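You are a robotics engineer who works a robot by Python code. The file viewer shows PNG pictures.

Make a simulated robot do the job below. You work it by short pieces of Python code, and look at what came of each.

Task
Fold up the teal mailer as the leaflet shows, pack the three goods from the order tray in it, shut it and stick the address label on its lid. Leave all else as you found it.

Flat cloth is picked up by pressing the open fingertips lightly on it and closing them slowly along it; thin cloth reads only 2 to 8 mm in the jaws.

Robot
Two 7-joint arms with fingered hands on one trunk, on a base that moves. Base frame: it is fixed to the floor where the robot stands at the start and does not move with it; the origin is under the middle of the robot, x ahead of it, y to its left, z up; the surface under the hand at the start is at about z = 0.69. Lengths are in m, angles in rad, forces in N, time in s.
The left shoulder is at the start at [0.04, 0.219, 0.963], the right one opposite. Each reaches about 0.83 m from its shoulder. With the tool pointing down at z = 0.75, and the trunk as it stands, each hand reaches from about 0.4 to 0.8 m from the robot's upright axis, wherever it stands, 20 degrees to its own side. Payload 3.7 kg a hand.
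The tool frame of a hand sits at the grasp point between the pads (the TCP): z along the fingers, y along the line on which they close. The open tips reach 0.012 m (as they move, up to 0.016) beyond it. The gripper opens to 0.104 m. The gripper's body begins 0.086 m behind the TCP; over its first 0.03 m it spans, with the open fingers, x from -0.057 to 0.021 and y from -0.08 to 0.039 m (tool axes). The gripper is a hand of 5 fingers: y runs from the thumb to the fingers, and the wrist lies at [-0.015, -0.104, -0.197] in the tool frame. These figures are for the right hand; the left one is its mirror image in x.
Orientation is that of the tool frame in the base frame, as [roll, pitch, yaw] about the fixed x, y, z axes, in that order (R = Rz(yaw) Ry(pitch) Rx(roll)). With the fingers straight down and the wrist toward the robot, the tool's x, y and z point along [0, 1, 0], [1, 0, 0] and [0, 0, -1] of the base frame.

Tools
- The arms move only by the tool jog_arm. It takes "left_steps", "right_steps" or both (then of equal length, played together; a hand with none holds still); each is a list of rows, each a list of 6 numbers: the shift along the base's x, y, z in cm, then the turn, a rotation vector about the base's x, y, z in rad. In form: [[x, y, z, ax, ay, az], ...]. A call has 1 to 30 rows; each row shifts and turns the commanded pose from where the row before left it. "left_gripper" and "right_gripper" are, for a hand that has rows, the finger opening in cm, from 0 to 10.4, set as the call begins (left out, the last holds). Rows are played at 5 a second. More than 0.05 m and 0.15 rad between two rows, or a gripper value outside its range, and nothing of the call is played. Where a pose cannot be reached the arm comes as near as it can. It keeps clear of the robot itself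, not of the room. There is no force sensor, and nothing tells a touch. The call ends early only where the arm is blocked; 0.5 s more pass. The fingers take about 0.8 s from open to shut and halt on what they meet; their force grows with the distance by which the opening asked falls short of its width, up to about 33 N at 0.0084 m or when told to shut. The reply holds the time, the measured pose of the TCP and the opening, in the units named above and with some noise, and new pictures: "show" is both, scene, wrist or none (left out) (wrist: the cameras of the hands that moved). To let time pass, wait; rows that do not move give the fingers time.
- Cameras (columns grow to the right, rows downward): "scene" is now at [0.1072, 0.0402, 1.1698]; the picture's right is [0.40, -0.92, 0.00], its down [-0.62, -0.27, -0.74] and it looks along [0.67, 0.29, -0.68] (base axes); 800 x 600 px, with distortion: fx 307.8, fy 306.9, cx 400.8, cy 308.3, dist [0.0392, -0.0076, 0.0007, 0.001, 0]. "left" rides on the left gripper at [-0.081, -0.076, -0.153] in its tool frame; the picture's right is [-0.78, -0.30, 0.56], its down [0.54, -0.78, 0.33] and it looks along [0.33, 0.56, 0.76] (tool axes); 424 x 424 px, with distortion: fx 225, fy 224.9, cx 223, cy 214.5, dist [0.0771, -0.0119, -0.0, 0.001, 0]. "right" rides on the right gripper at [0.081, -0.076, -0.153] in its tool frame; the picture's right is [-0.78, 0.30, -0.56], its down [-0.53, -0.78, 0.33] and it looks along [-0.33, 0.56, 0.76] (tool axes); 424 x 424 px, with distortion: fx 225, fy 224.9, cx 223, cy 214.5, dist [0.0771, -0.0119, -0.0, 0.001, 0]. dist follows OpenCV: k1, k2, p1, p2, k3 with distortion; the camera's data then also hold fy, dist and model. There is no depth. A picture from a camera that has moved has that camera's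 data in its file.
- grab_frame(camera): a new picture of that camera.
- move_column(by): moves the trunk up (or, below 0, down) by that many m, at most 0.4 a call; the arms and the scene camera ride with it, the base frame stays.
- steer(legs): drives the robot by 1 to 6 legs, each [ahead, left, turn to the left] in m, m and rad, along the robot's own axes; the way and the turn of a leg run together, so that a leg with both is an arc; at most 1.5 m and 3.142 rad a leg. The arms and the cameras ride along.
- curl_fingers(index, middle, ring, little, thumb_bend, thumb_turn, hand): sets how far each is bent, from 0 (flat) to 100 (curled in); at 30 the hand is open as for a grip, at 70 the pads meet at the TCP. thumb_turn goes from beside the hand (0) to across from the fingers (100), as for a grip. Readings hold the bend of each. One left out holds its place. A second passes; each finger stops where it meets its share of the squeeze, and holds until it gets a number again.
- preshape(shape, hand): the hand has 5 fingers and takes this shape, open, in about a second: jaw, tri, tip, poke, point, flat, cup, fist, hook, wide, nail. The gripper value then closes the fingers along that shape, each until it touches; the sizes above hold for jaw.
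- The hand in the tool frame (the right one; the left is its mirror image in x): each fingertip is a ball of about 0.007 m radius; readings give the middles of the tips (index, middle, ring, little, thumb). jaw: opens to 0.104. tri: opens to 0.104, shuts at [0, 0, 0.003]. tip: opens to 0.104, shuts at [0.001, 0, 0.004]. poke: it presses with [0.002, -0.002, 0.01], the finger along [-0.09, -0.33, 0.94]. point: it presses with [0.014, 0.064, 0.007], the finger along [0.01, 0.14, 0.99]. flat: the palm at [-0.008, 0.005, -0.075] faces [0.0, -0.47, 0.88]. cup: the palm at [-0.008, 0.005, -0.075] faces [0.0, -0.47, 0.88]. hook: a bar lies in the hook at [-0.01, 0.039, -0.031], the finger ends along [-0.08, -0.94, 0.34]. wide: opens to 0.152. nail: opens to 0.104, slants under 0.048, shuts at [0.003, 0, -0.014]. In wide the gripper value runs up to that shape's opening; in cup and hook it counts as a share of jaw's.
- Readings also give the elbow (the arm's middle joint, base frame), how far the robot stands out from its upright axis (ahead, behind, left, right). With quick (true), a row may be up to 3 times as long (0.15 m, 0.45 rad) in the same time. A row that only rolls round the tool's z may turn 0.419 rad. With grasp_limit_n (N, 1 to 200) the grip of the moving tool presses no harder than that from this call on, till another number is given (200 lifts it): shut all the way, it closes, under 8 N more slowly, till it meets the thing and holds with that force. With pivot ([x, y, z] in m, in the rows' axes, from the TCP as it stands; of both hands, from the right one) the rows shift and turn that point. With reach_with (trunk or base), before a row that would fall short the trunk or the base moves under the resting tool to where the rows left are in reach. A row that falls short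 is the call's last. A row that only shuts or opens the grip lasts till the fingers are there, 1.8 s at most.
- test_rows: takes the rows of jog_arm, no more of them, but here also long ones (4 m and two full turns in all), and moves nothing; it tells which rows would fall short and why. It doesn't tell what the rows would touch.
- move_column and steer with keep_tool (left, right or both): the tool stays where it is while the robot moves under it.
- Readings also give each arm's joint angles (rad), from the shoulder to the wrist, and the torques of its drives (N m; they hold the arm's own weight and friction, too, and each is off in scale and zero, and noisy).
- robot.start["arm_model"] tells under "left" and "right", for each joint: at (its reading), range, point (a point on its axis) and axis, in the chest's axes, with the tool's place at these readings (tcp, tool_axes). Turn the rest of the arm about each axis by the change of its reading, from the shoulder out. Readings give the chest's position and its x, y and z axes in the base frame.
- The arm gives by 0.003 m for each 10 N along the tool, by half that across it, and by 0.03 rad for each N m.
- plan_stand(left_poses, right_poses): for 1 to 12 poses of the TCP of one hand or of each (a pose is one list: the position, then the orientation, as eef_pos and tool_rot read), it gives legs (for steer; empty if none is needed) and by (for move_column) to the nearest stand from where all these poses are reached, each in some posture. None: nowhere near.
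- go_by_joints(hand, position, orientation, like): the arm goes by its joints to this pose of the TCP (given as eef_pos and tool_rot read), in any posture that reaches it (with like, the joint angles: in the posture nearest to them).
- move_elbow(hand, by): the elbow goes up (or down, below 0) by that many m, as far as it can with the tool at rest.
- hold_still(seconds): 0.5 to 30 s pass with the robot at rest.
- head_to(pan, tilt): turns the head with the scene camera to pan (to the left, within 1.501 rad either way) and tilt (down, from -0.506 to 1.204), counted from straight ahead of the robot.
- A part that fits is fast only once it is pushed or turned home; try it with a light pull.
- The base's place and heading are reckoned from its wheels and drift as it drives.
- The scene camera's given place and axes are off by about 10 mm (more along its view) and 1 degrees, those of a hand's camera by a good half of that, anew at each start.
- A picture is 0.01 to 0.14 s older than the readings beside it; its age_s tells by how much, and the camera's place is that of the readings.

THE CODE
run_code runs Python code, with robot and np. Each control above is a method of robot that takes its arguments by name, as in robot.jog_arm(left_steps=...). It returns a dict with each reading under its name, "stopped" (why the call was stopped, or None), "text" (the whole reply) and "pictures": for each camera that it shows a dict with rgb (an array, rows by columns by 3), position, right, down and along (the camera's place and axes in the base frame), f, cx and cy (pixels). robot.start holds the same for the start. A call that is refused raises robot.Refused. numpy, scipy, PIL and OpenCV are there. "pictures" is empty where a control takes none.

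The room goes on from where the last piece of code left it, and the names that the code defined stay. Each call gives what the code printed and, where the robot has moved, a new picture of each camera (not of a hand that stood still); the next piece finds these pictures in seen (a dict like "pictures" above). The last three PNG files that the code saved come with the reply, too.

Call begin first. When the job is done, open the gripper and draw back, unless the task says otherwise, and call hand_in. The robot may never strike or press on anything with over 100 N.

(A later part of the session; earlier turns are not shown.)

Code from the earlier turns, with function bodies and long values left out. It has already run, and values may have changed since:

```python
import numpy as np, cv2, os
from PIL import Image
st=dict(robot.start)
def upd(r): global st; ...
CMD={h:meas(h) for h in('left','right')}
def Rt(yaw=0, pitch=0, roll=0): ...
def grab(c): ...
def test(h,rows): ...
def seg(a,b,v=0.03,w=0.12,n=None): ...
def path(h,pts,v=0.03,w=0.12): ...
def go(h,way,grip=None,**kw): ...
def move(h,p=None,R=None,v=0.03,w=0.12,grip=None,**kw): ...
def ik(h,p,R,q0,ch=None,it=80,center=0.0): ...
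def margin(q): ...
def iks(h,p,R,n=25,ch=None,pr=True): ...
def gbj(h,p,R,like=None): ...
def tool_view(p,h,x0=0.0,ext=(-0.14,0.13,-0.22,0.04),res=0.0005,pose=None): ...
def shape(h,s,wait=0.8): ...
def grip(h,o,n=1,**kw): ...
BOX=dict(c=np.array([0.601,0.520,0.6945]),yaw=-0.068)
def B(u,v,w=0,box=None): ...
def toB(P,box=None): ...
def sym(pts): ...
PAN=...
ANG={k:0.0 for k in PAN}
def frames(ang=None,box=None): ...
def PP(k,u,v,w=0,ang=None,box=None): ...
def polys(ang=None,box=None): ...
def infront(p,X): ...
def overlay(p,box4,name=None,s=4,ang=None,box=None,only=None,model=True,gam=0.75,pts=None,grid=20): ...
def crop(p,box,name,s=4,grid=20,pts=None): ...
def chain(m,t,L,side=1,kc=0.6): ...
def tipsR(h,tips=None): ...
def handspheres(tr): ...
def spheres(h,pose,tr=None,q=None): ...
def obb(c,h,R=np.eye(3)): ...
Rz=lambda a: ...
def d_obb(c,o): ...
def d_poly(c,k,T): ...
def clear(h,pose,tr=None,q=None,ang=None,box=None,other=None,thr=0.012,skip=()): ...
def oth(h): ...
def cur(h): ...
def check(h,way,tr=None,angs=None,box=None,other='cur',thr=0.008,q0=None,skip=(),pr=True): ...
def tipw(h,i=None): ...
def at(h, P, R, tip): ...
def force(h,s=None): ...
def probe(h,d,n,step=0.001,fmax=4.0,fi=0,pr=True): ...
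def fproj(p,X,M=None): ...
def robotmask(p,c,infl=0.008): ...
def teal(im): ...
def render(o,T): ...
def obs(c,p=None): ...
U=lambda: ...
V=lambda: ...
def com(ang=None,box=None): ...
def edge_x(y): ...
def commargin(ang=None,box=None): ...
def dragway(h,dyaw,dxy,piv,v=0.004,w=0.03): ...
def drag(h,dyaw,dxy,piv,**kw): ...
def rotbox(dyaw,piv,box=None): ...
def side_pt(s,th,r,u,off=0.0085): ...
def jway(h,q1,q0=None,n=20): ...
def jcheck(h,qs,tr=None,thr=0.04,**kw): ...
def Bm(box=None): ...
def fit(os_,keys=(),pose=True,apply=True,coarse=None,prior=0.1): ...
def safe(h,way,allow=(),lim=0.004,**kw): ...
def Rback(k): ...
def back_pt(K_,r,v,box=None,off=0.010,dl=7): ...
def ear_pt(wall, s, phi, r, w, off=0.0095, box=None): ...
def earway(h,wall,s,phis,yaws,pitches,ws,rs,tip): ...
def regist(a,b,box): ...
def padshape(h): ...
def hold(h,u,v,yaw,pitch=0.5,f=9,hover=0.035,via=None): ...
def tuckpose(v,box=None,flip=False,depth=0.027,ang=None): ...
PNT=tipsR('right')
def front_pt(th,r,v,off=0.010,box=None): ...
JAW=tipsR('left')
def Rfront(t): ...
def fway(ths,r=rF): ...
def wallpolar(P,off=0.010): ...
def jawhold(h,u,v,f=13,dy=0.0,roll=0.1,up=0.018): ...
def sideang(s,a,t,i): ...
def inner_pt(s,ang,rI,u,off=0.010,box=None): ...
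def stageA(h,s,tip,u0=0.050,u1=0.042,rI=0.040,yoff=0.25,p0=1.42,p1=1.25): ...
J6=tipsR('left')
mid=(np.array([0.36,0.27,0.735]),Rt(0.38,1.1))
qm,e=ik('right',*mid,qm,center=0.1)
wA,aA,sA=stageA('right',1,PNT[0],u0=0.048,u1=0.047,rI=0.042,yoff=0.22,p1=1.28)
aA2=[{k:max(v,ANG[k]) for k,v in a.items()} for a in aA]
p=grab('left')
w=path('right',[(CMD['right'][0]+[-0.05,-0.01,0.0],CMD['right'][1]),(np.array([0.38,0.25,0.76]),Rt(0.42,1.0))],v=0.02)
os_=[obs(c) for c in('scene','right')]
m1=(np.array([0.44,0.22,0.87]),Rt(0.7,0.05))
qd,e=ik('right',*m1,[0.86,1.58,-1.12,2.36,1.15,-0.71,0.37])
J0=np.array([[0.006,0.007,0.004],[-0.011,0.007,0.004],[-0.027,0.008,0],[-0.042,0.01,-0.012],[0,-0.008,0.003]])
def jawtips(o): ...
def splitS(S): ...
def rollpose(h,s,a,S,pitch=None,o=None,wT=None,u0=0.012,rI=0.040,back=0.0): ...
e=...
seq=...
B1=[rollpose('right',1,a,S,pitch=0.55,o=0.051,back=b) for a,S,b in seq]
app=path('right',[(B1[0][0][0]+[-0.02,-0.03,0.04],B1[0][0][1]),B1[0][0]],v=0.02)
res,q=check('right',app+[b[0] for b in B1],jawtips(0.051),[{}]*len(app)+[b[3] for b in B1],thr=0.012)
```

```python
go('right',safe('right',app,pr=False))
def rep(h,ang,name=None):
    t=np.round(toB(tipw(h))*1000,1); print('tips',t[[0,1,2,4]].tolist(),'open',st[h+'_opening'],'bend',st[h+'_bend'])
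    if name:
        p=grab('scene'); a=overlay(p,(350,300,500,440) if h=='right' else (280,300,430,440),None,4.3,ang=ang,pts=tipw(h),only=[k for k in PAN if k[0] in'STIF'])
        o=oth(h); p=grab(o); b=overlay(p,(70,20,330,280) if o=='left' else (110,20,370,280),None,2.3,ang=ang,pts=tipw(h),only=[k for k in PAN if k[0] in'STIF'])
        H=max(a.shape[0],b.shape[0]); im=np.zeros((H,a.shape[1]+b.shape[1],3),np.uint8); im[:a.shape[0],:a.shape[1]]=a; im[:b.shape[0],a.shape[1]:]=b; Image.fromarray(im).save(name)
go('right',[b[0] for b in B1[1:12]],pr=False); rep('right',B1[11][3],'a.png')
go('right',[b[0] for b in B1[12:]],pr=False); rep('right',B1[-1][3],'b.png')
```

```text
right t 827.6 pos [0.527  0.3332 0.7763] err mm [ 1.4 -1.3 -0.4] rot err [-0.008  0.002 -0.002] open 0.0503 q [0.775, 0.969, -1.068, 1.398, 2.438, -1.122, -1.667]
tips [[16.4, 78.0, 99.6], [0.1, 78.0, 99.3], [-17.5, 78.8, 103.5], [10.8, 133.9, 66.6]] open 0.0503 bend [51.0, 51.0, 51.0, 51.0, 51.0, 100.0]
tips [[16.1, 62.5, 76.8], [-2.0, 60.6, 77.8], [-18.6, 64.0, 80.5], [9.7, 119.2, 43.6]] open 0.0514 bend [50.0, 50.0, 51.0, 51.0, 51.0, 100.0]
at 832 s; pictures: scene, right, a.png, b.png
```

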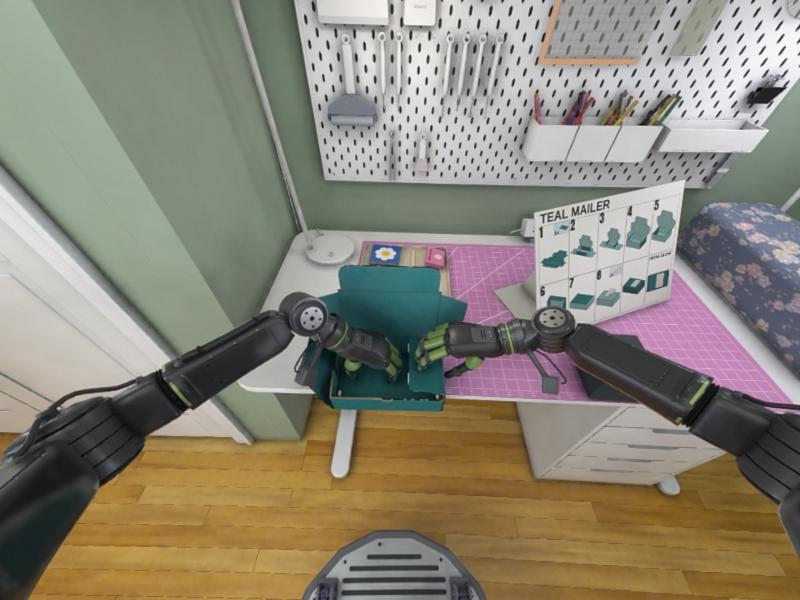

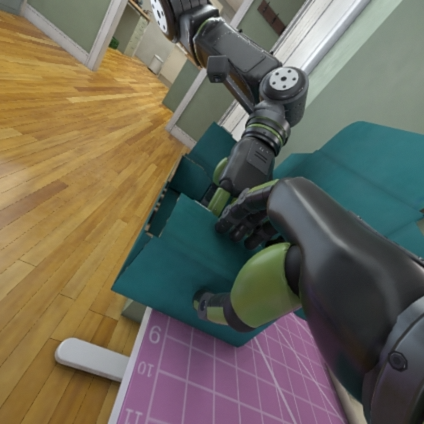

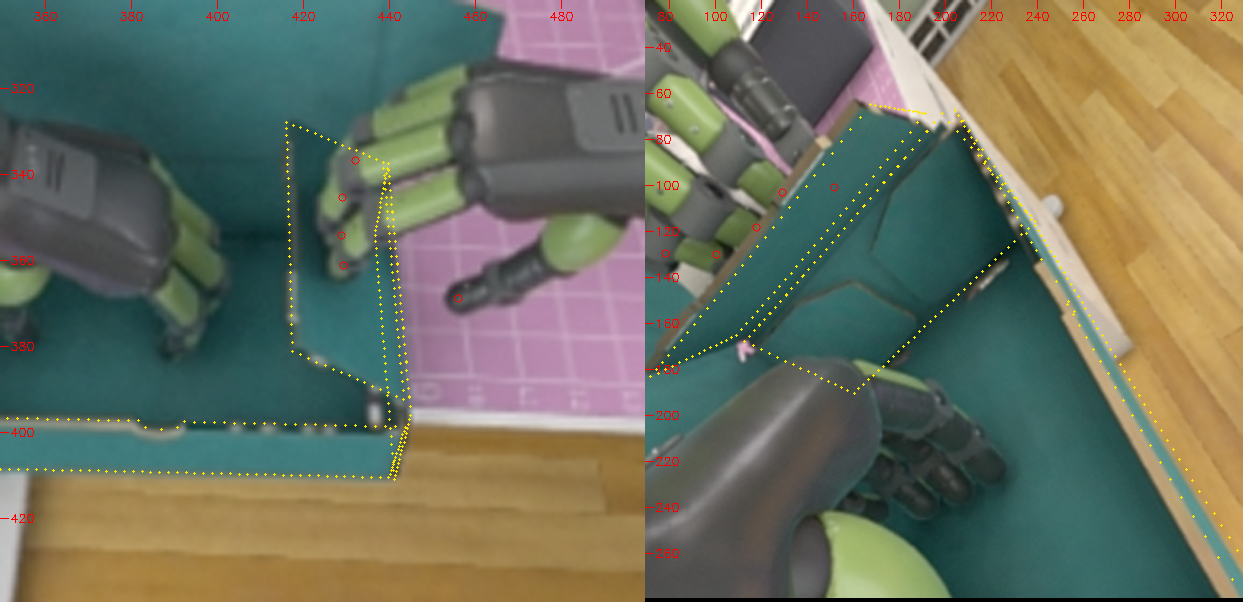

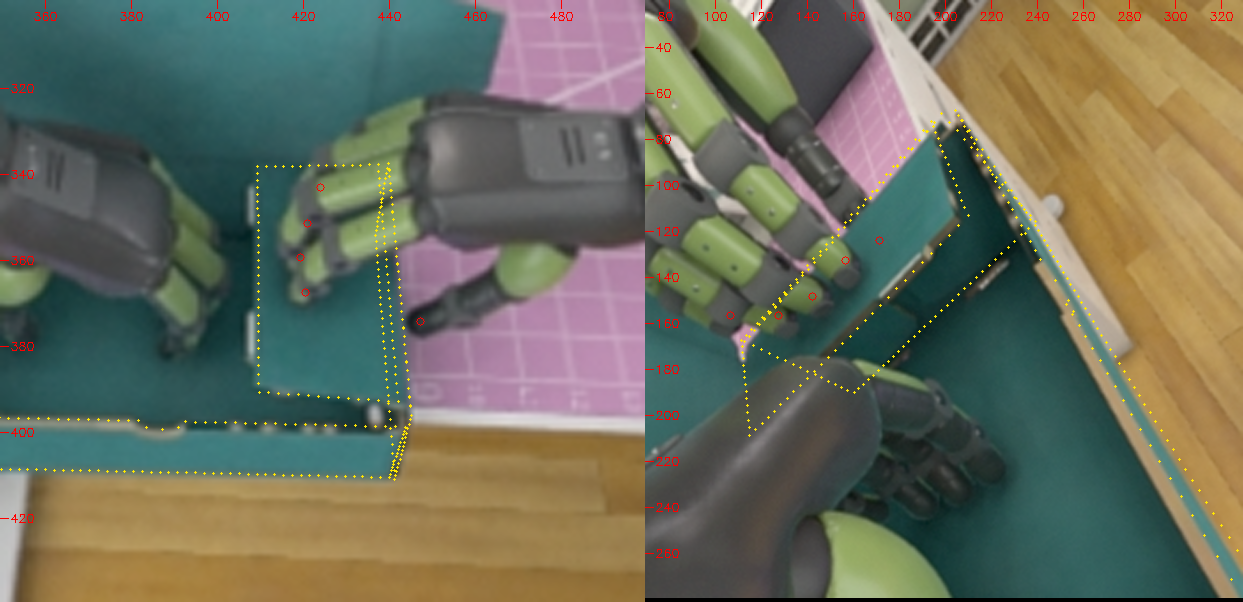

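```python
WT={100:0.041,110:0.038,120:0.036,130:0.033,140:0.031,150:0.029,160:0.027,170:0.025,180:0.024}
def rollstep(h,s,S,close=True,**kw):
    ps,o,pt,ang=rollpose(h,s,90,S,wT=WT[S])
    if not close: 
        dz=(st[h+'_opening']-o)/2; ps=(ps[0]-ps[1]@[0,dz*0.5,0],ps[1])
    go(h,seg(CMD[h],ps,v=0.004,w=0.04),pr=False)
    if close: grip(h,o*100,1,**kw)
    return ang
ang=rollstep('right',1,100,False); ang=rollstep('right',1,110,False); rep('right',ang)
ang=rollstep('right',1,120); rep('right',ang,'a.png')
ang=rollstep('right',1,130); rep('right',ang)
ang=rollstep('right',1,140); rep('right',ang)
ang=rollstep('right',1,150); rep('right',ang,'b.png')
```

```text
tips [[17.6, 60.4, 63.0], [0.4, 60.9, 63.2], [-17.1, 61.3, 67.0], [11.3, 121.9, 40.0]] open 0.0504 bend [50.0, 50.0, 51.0, 51.0, 51.0, 100.0]
tips [[18.5, 62.1, 52.1], [0.6, 61.3, 52.7], [-15.9, 62.5, 55.8], [12.7, 119.8, 36.1]] open 0.0449 bend [52.0, 52.0, 53.0, 53.0, 53.0, 100.0]
tips [[17.0, 64.6, 46.4], [0.0, 64.5, 46.7], [-16.0, 67.8, 51.2], [12.3, 118.2, 35.9]] open 0.04 bend [54.0, 54.0, 56.0, 56.0, 55.0, 100.0]
tips [[16.4, 70.4, 39.1], [-0.4, 68.7, 39.4], [-17.6, 71.5, 42.4], [11.4, 117.0, 32.4]] open 0.0349 bend [56.0, 56.0, 58.0, 59.0, 58.0, 100.0]
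tips [[18.5, 73.8, 33.6], [1.1, 74.8, 33.2], [-15.7, 74.2, 37.1], [12.2, 117.0, 30.3]] open 0.0297 bend [57.0, 57.0, 58.0, 62.0, 59.0, 100.0]
at 842 s; pictures: scene, right, a.png, b.png
```

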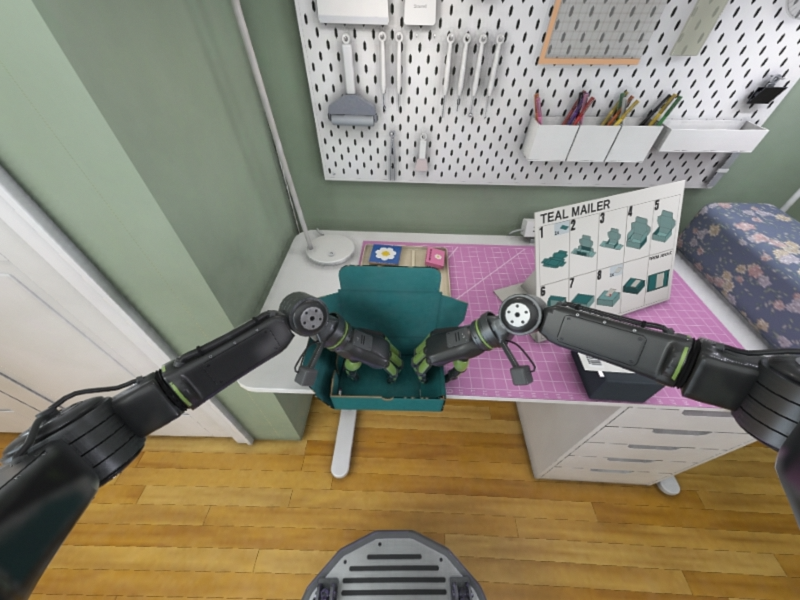

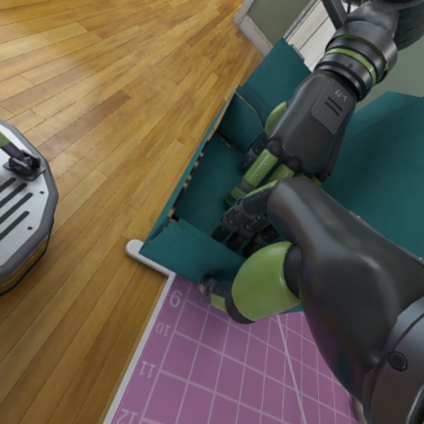

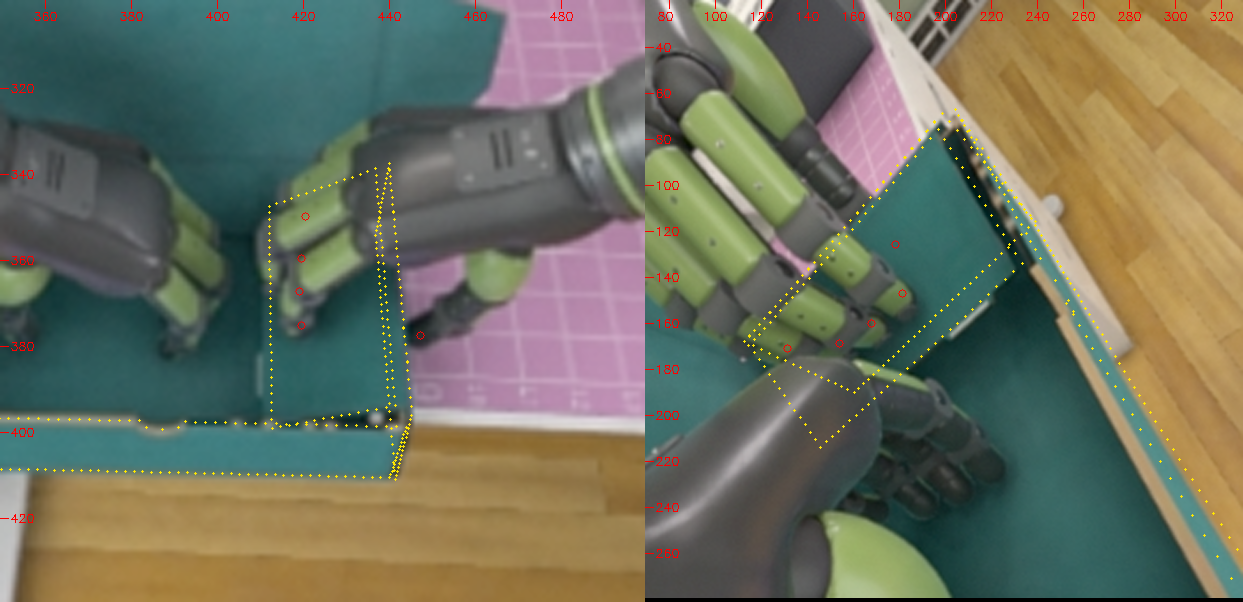

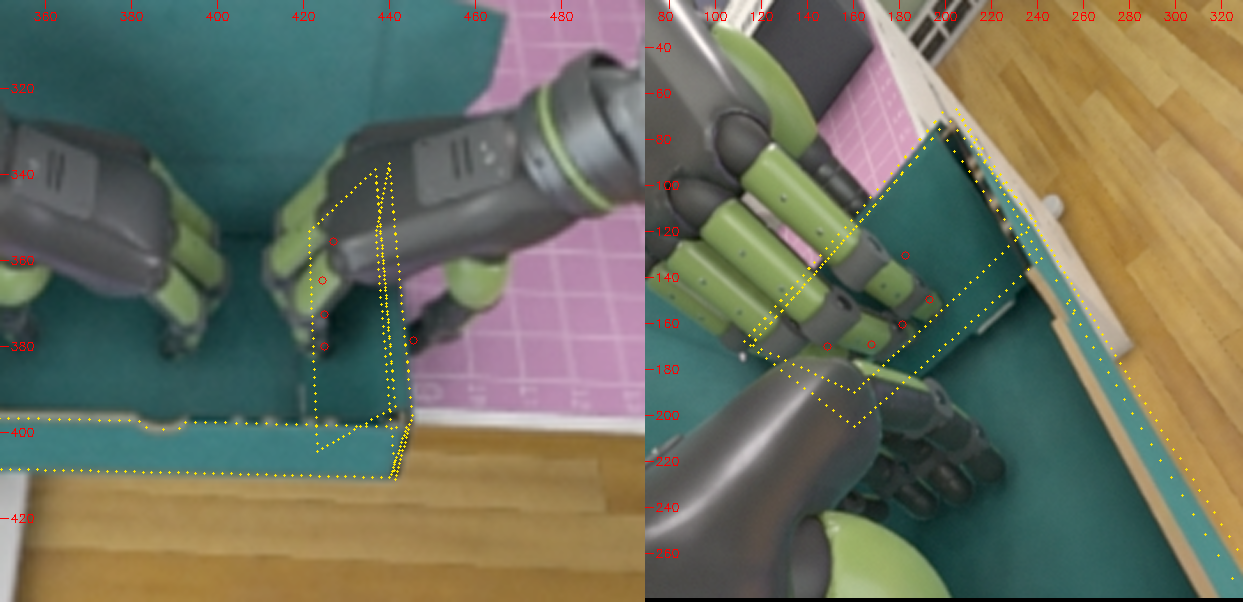

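```python
ang=rollstep('right',1,160); rep('right',ang)
ang=rollstep('right',1,170); rep('right',ang,'a.png')
ang=rollstep('right',1,180); rep('right',ang)
grip('right',0,4,grasp_limit_n=15); rep('right',ang,'b.png'); print(force('right'),force('left'))
```

```text
tips [[17.6, 78.2, 29.0], [0.9, 77.7, 29.3], [-14.8, 79.9, 33.2], [12.2, 114.8, 29.1]] open 0.0251 bend [60.0, 60.0, 62.0, 64.0, 61.0, 100.0]
tips [[17.3, 83.7, 26.3], [0.6, 82.0, 26.4], [-16.7, 82.9, 28.8], [10.8, 115.8, 27.2]] open 0.0206 bend [62.0, 62.0, 63.0, 65.0, 62.0, 100.0]
tips [[17.5, 83.9, 25.3], [1.0, 83.5, 25.0], [-17.3, 84.1, 29.1], [11.7, 115.2, 27.2]] open 0.0206 bend [62.0, 61.0, 63.0, 66.0, 63.0, 100.0]
tips [[17.5, 83.9, 25.0], [0.8, 83.8, 25.0], [-16.5, 84.1, 28.7], [11.5, 115.5, 27.2]] open 0.0201 bend [62.0, 62.0, 63.0, 66.0, 63.0, 100.0]
[  0.     -13.722   22.9476] [1.9309 7.3106 6.1032]
at 849 s; pictures: scene, right, a.png, b.png
```

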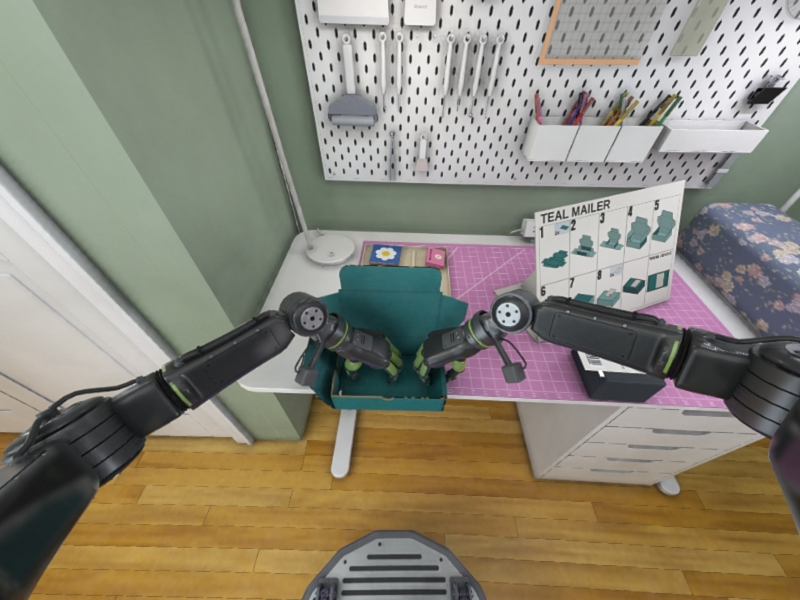

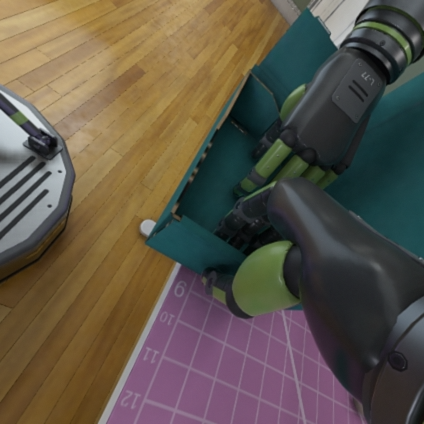

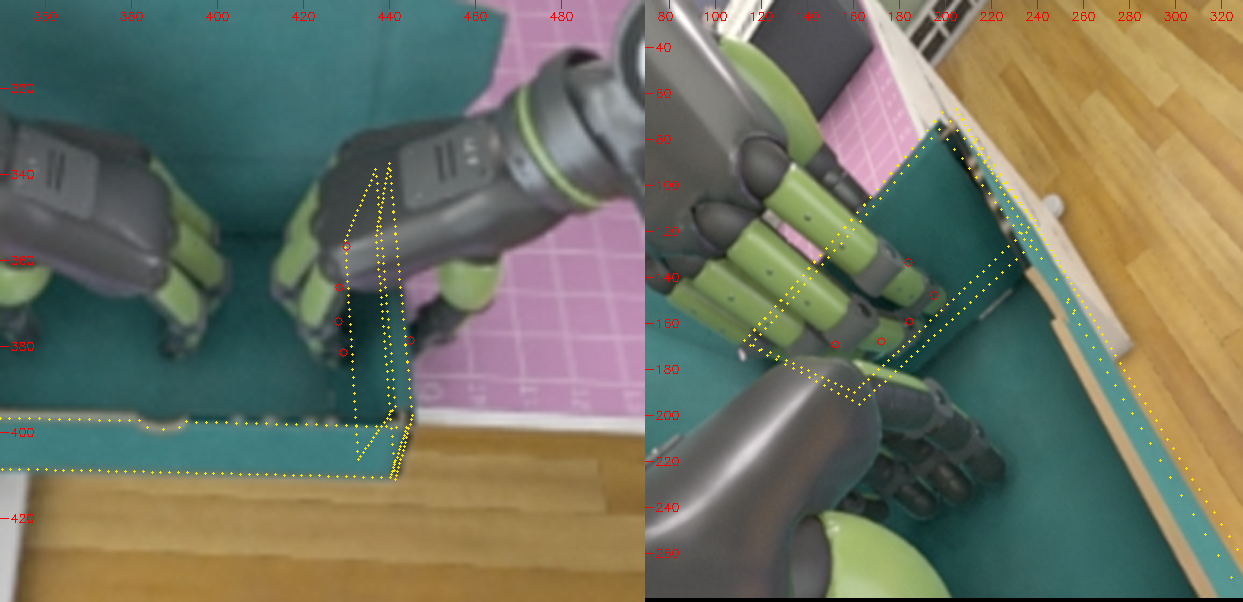

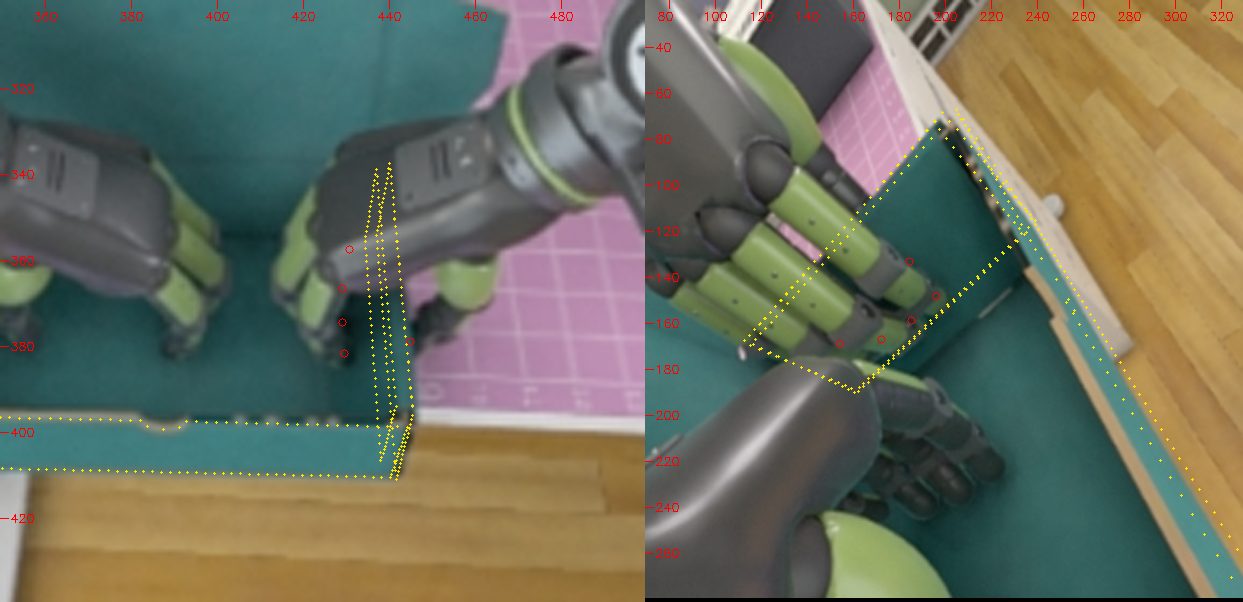

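```python
for F in(21,27):
    grip('right',0,5,grasp_limit_n=F); rep('right',ang)
    if st['right_opening']<0.014: break
rep('right',ang,'a.png'); print(force('right'),force('left'))
```

```text
tips [[17.7, 84.7, 24.8], [0.6, 83.5, 24.6], [-17.4, 84.4, 29.1], [11.3, 115.3, 26.8]] open 0.0196 bend [63.0, 62.0, 63.0, 66.0, 64.0, 100.0]
tips [[17.5, 88.6, 25.4], [0.7, 87.4, 25.7], [-14.7, 88.1, 29.0], [12.1, 114.8, 26.3]] open 0.0161 bend [65.0, 64.0, 65.0, 67.0, 64.0, 100.0]
tips [[17.5, 88.6, 25.4], [0.7, 87.4, 25.7], [-14.7, 88.1, 29.0], [12.1, 114.8, 26.3]] open 0.0161 bend [65.0, 64.0, 65.0, 67.0, 64.0, 100.0]
[ 1.198  -9.8978 23.0732] [1.3929 6.8449 5.6882]
at 852 s; pictures: scene, right, a.png
```

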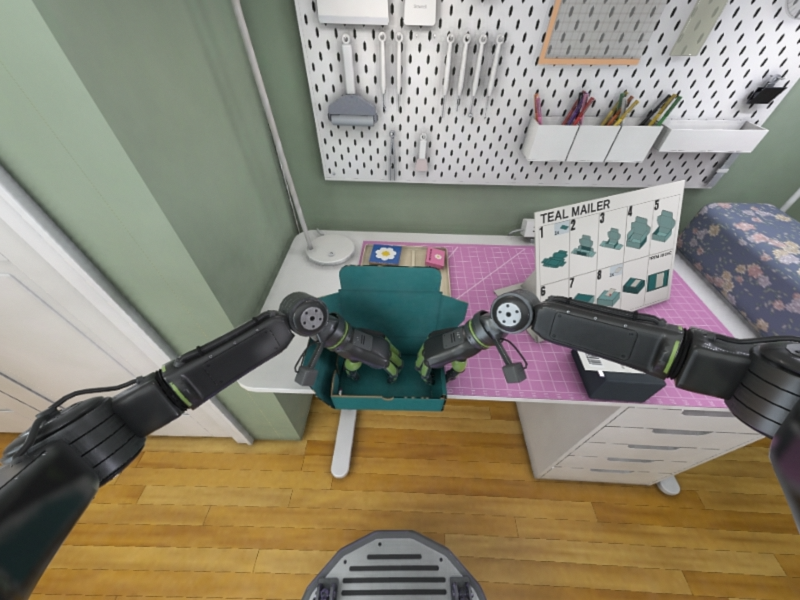

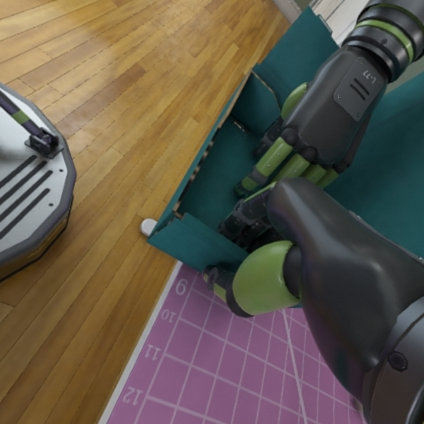

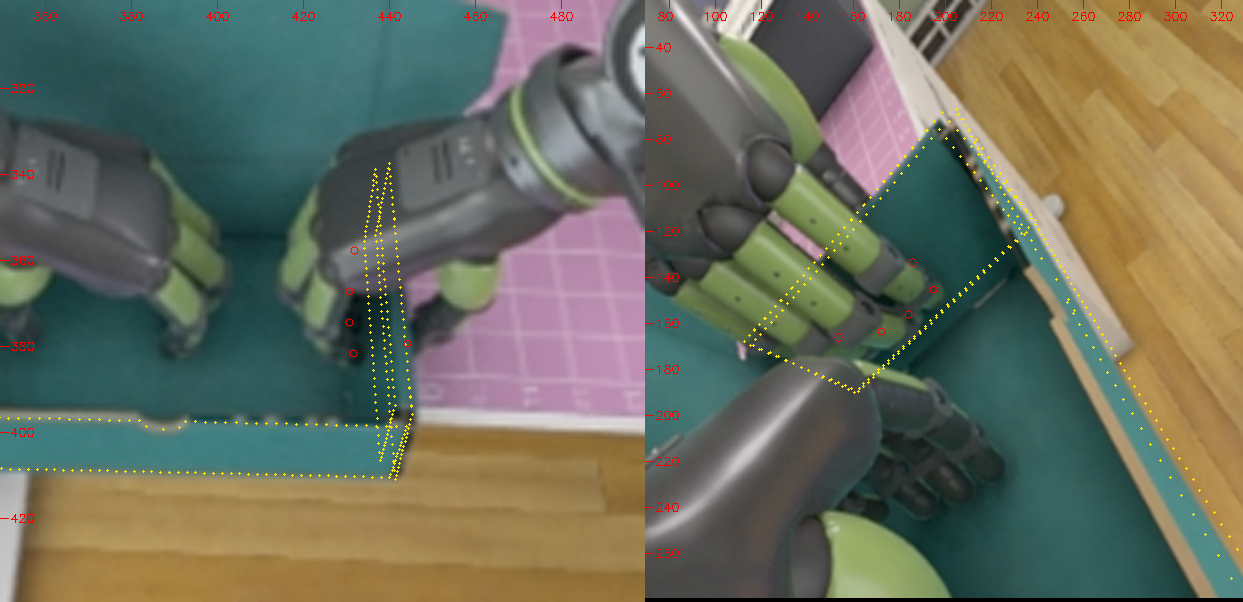

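```python
upd(robot.hold_still(seconds=1.5)); rep('right',ang)
if st['right_opening']>0.0125:
    grip('right',0,6,grasp_limit_n=33); rep('right',ang)
upd(robot.hold_still(seconds=1.0)); rep('right',ang,'a.png')
p=grab('left'); overlay(p,(160,50,280,190),'b.png',7,model=False,gam=0.5)
```

```text
tips [[18.1, 95.5, 24.9], [-0.2, 93.9, 25.0], [-16.4, 94.0, 28.2], [11.6, 112.9, 27.6]] open 0.0098 bend [68.0, 68.0, 68.0, 69.0, 66.0, 100.0]
tips [[18.1, 95.2, 25.0], [-0.2, 93.6, 25.1], [-16.4, 93.6, 28.2], [11.5, 112.6, 27.7]] open 0.0093 bend [68.0, 68.0, 68.0, 69.0, 66.0, 100.0]
at 856 s; pictures: scene, right, a.png, b.png
```

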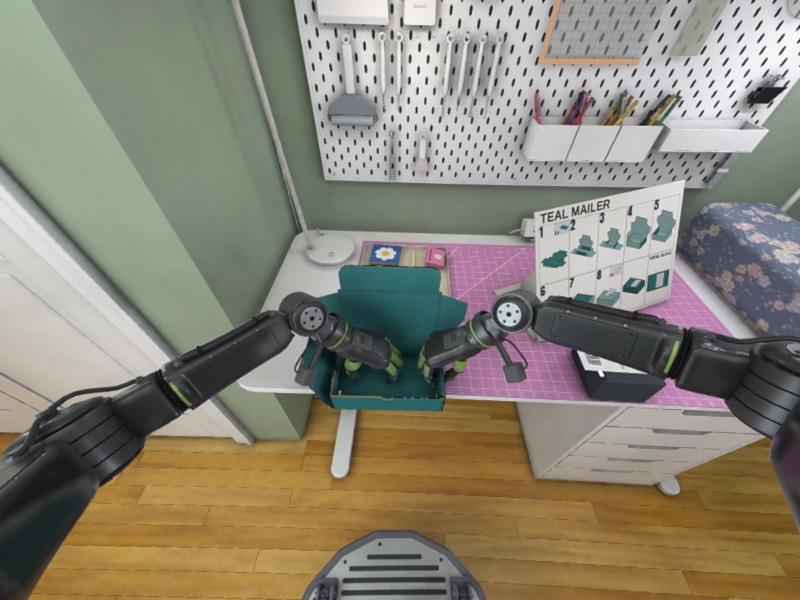

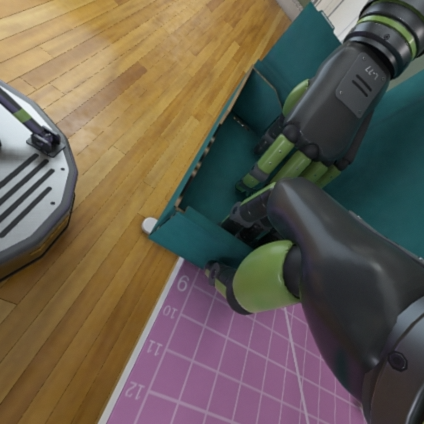

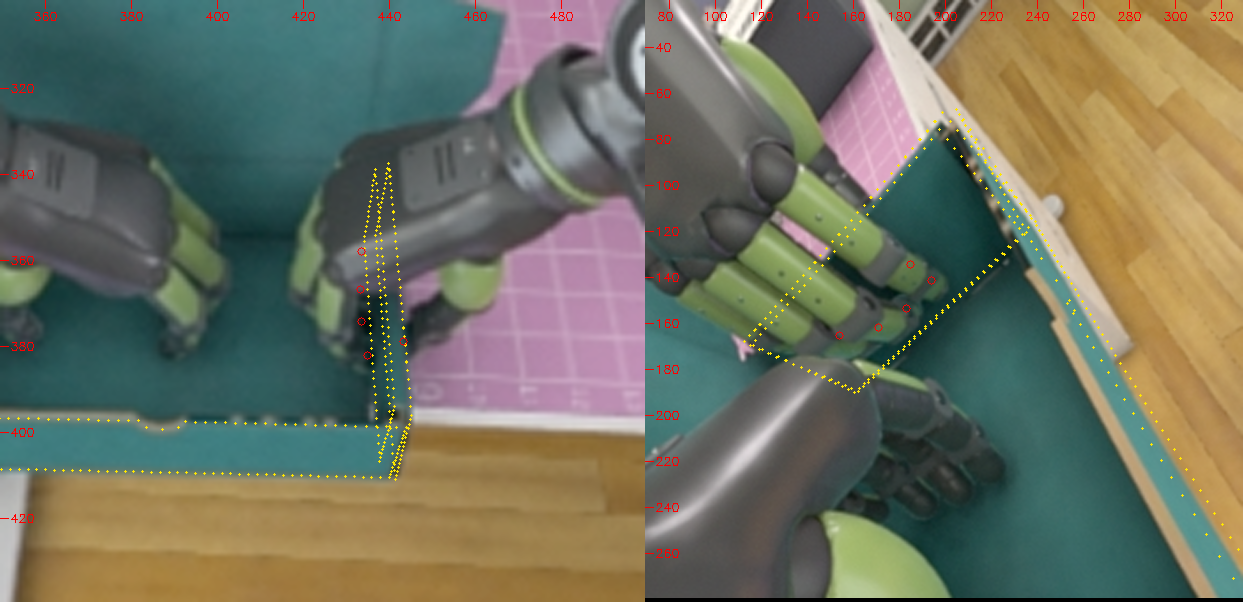

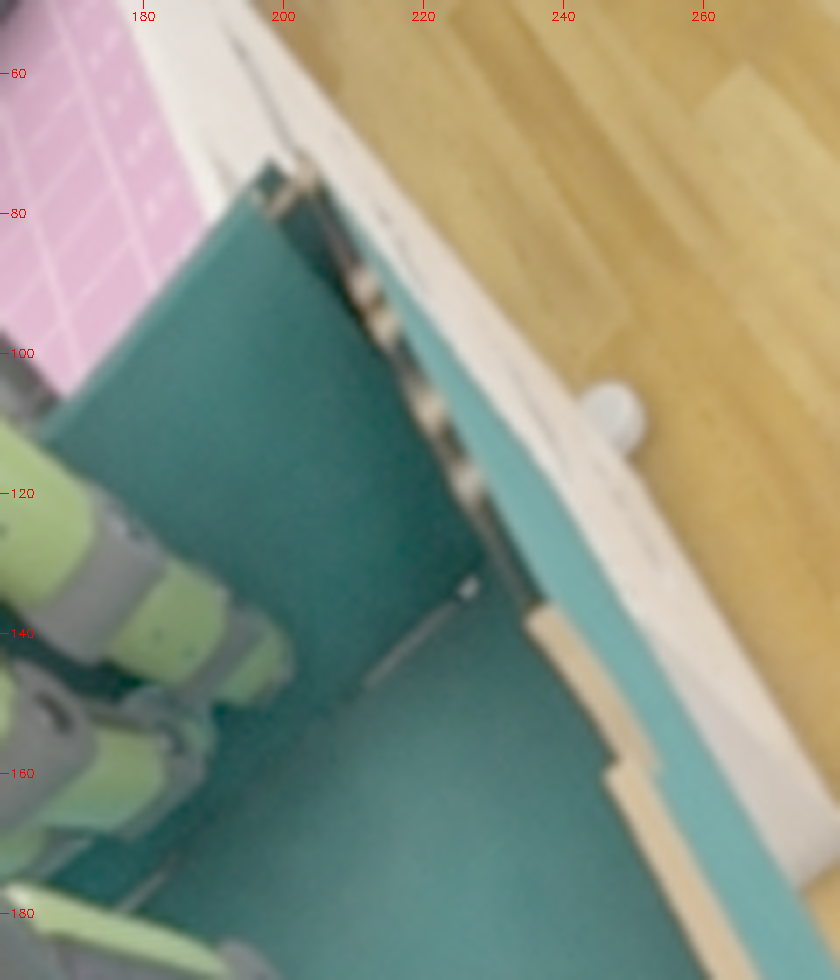

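```python
grip('right',0,2,grasp_limit_n=8)
move('right',CMD['right'][0]+[0,0,-0.0015],pr=False)
grip('right',2.0,3); upd(robot.hold_still(seconds=0.6)); grip('right',4.0,3)
upd(robot.hold_still(seconds=1.0))
ANG.update(SL=90,TL=90,IL=90,eFL=90,eKL=90)
rep('right',{},'a.png')
p=grab('left'); overlay(p,(160,50,280,190),'b.png',7,model=False,gam=0.5)
```

```text
tips [[18.0, 78.7, 22.0], [0.4, 77.5, 22.3], [-15.0, 77.5, 26.2], [12.0, 132.7, 23.5]] open 0.0404 bend [55.0, 55.0, 55.0, 54.0, 54.0, 100.0]
at 863 s; pictures: scene, right, a.png, b.png
```

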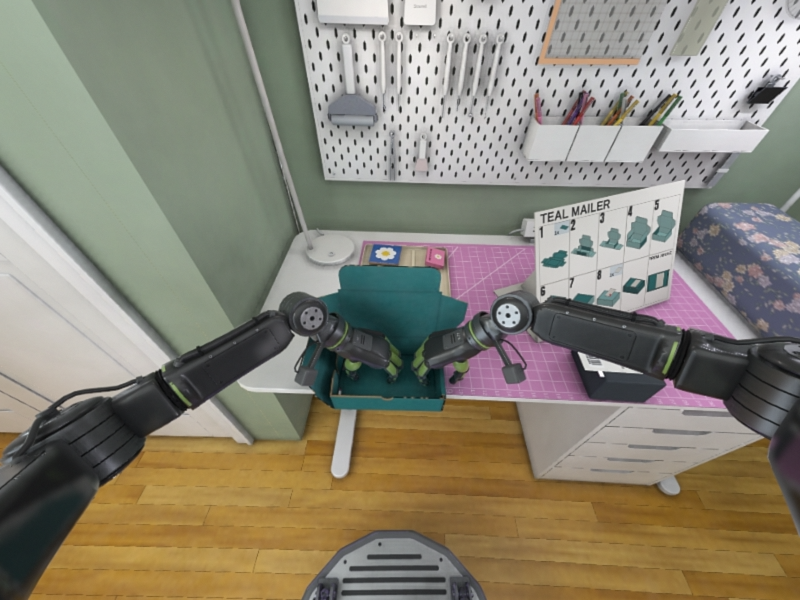

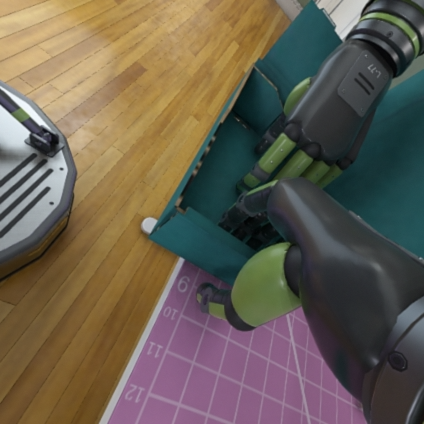

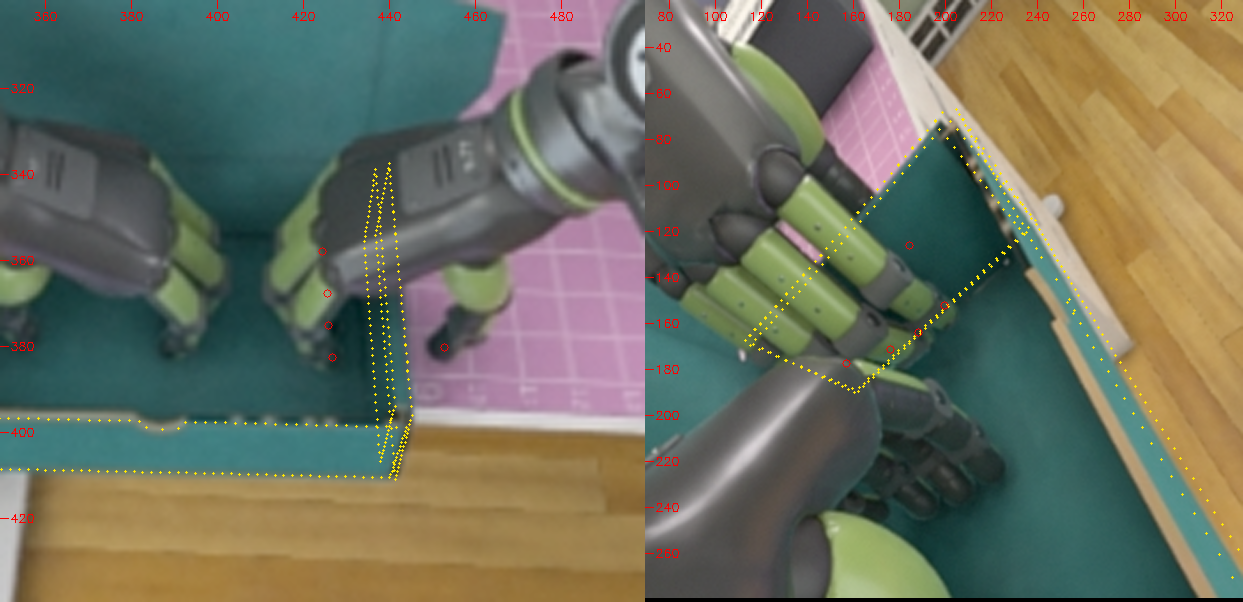

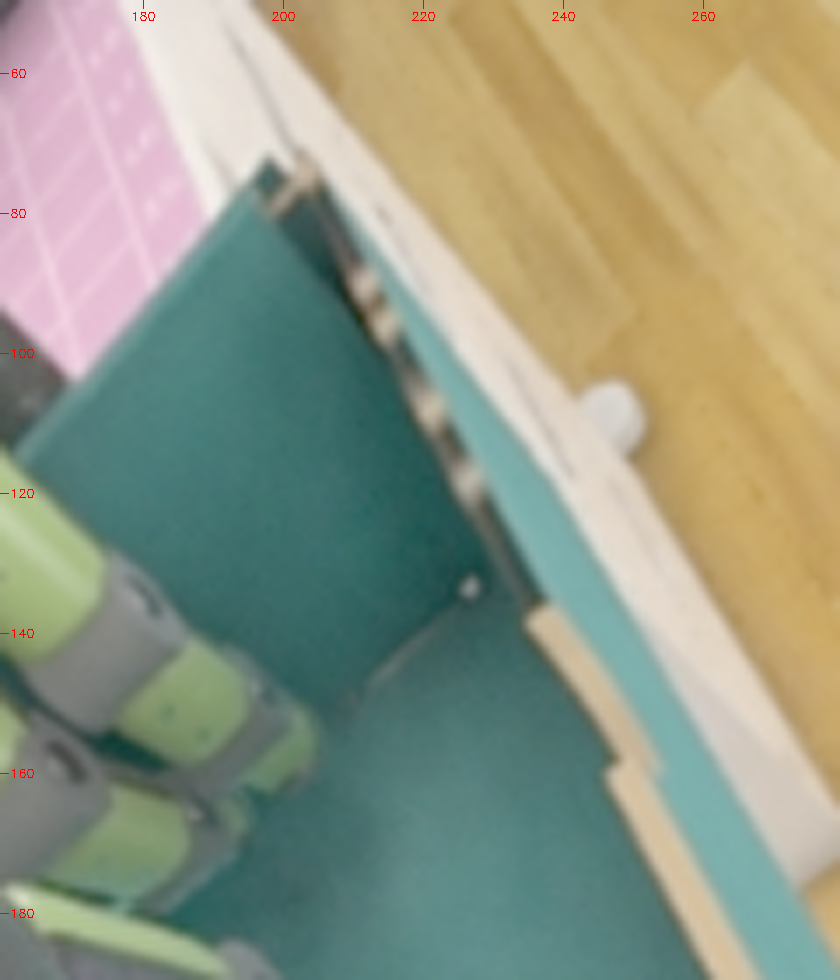

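```python
move('right',CMD['right'][0]+[0,0,0.07],v=0.012,pr=False)
move('right',B(0.03,0.13,0.13),v=0.02,pr=False); grip('right',6.0,2,grasp_limit_n=33)
p=grab('left'); overlay(p,(100,40,300,240),'a.png',5,model=False,gam=0.5)
move('left',CMD['left'][0]+[0,0,0.02],v=0.006,pr=False)
RL=CMD['left'][1]
w=path('left',[(B(0.02,-0.04,0.18),RL),(B(0.04,-0.20,0.19),Rt(-1.57+BOX['yaw']-np.pi,0.3))],v=0.02)
go('left',safe('left',w)); grip('left',5.1,2,grasp_limit_n=12)
os_=[obs(c) for c in('scene','left','right')]; fit(os_,['K','SR','IR','F'],pose=True)
overlay(os_[0]['p'],(270,260,520,440),'b.png',4); overlay(os_[2]['p'],(0,0,424,424),'c.png',2.3,model=False,gam=0.6)
```

```text
left n 17 margin 0.68 ikerr 0.0000 {}
left t 871.9 pos [0.5289 0.7429 0.8857] err mm [1.3 0.5 0.7] rot err [ 0.005 -0.005 -0.003] open 0.0607 q [0.721, 0.991, -0.59, 1.714, 2.011, -1.395, -1.11]
fit 9307->8627 c [0.5557 0.5388 0.695 ] yaw 3.062 {'K': 87.9, 'SR': 58.6, 'IR': 16.8, 'F': 93.9}
at 874 s; pictures: scene, right, left, a.png, b.png, c.png
```

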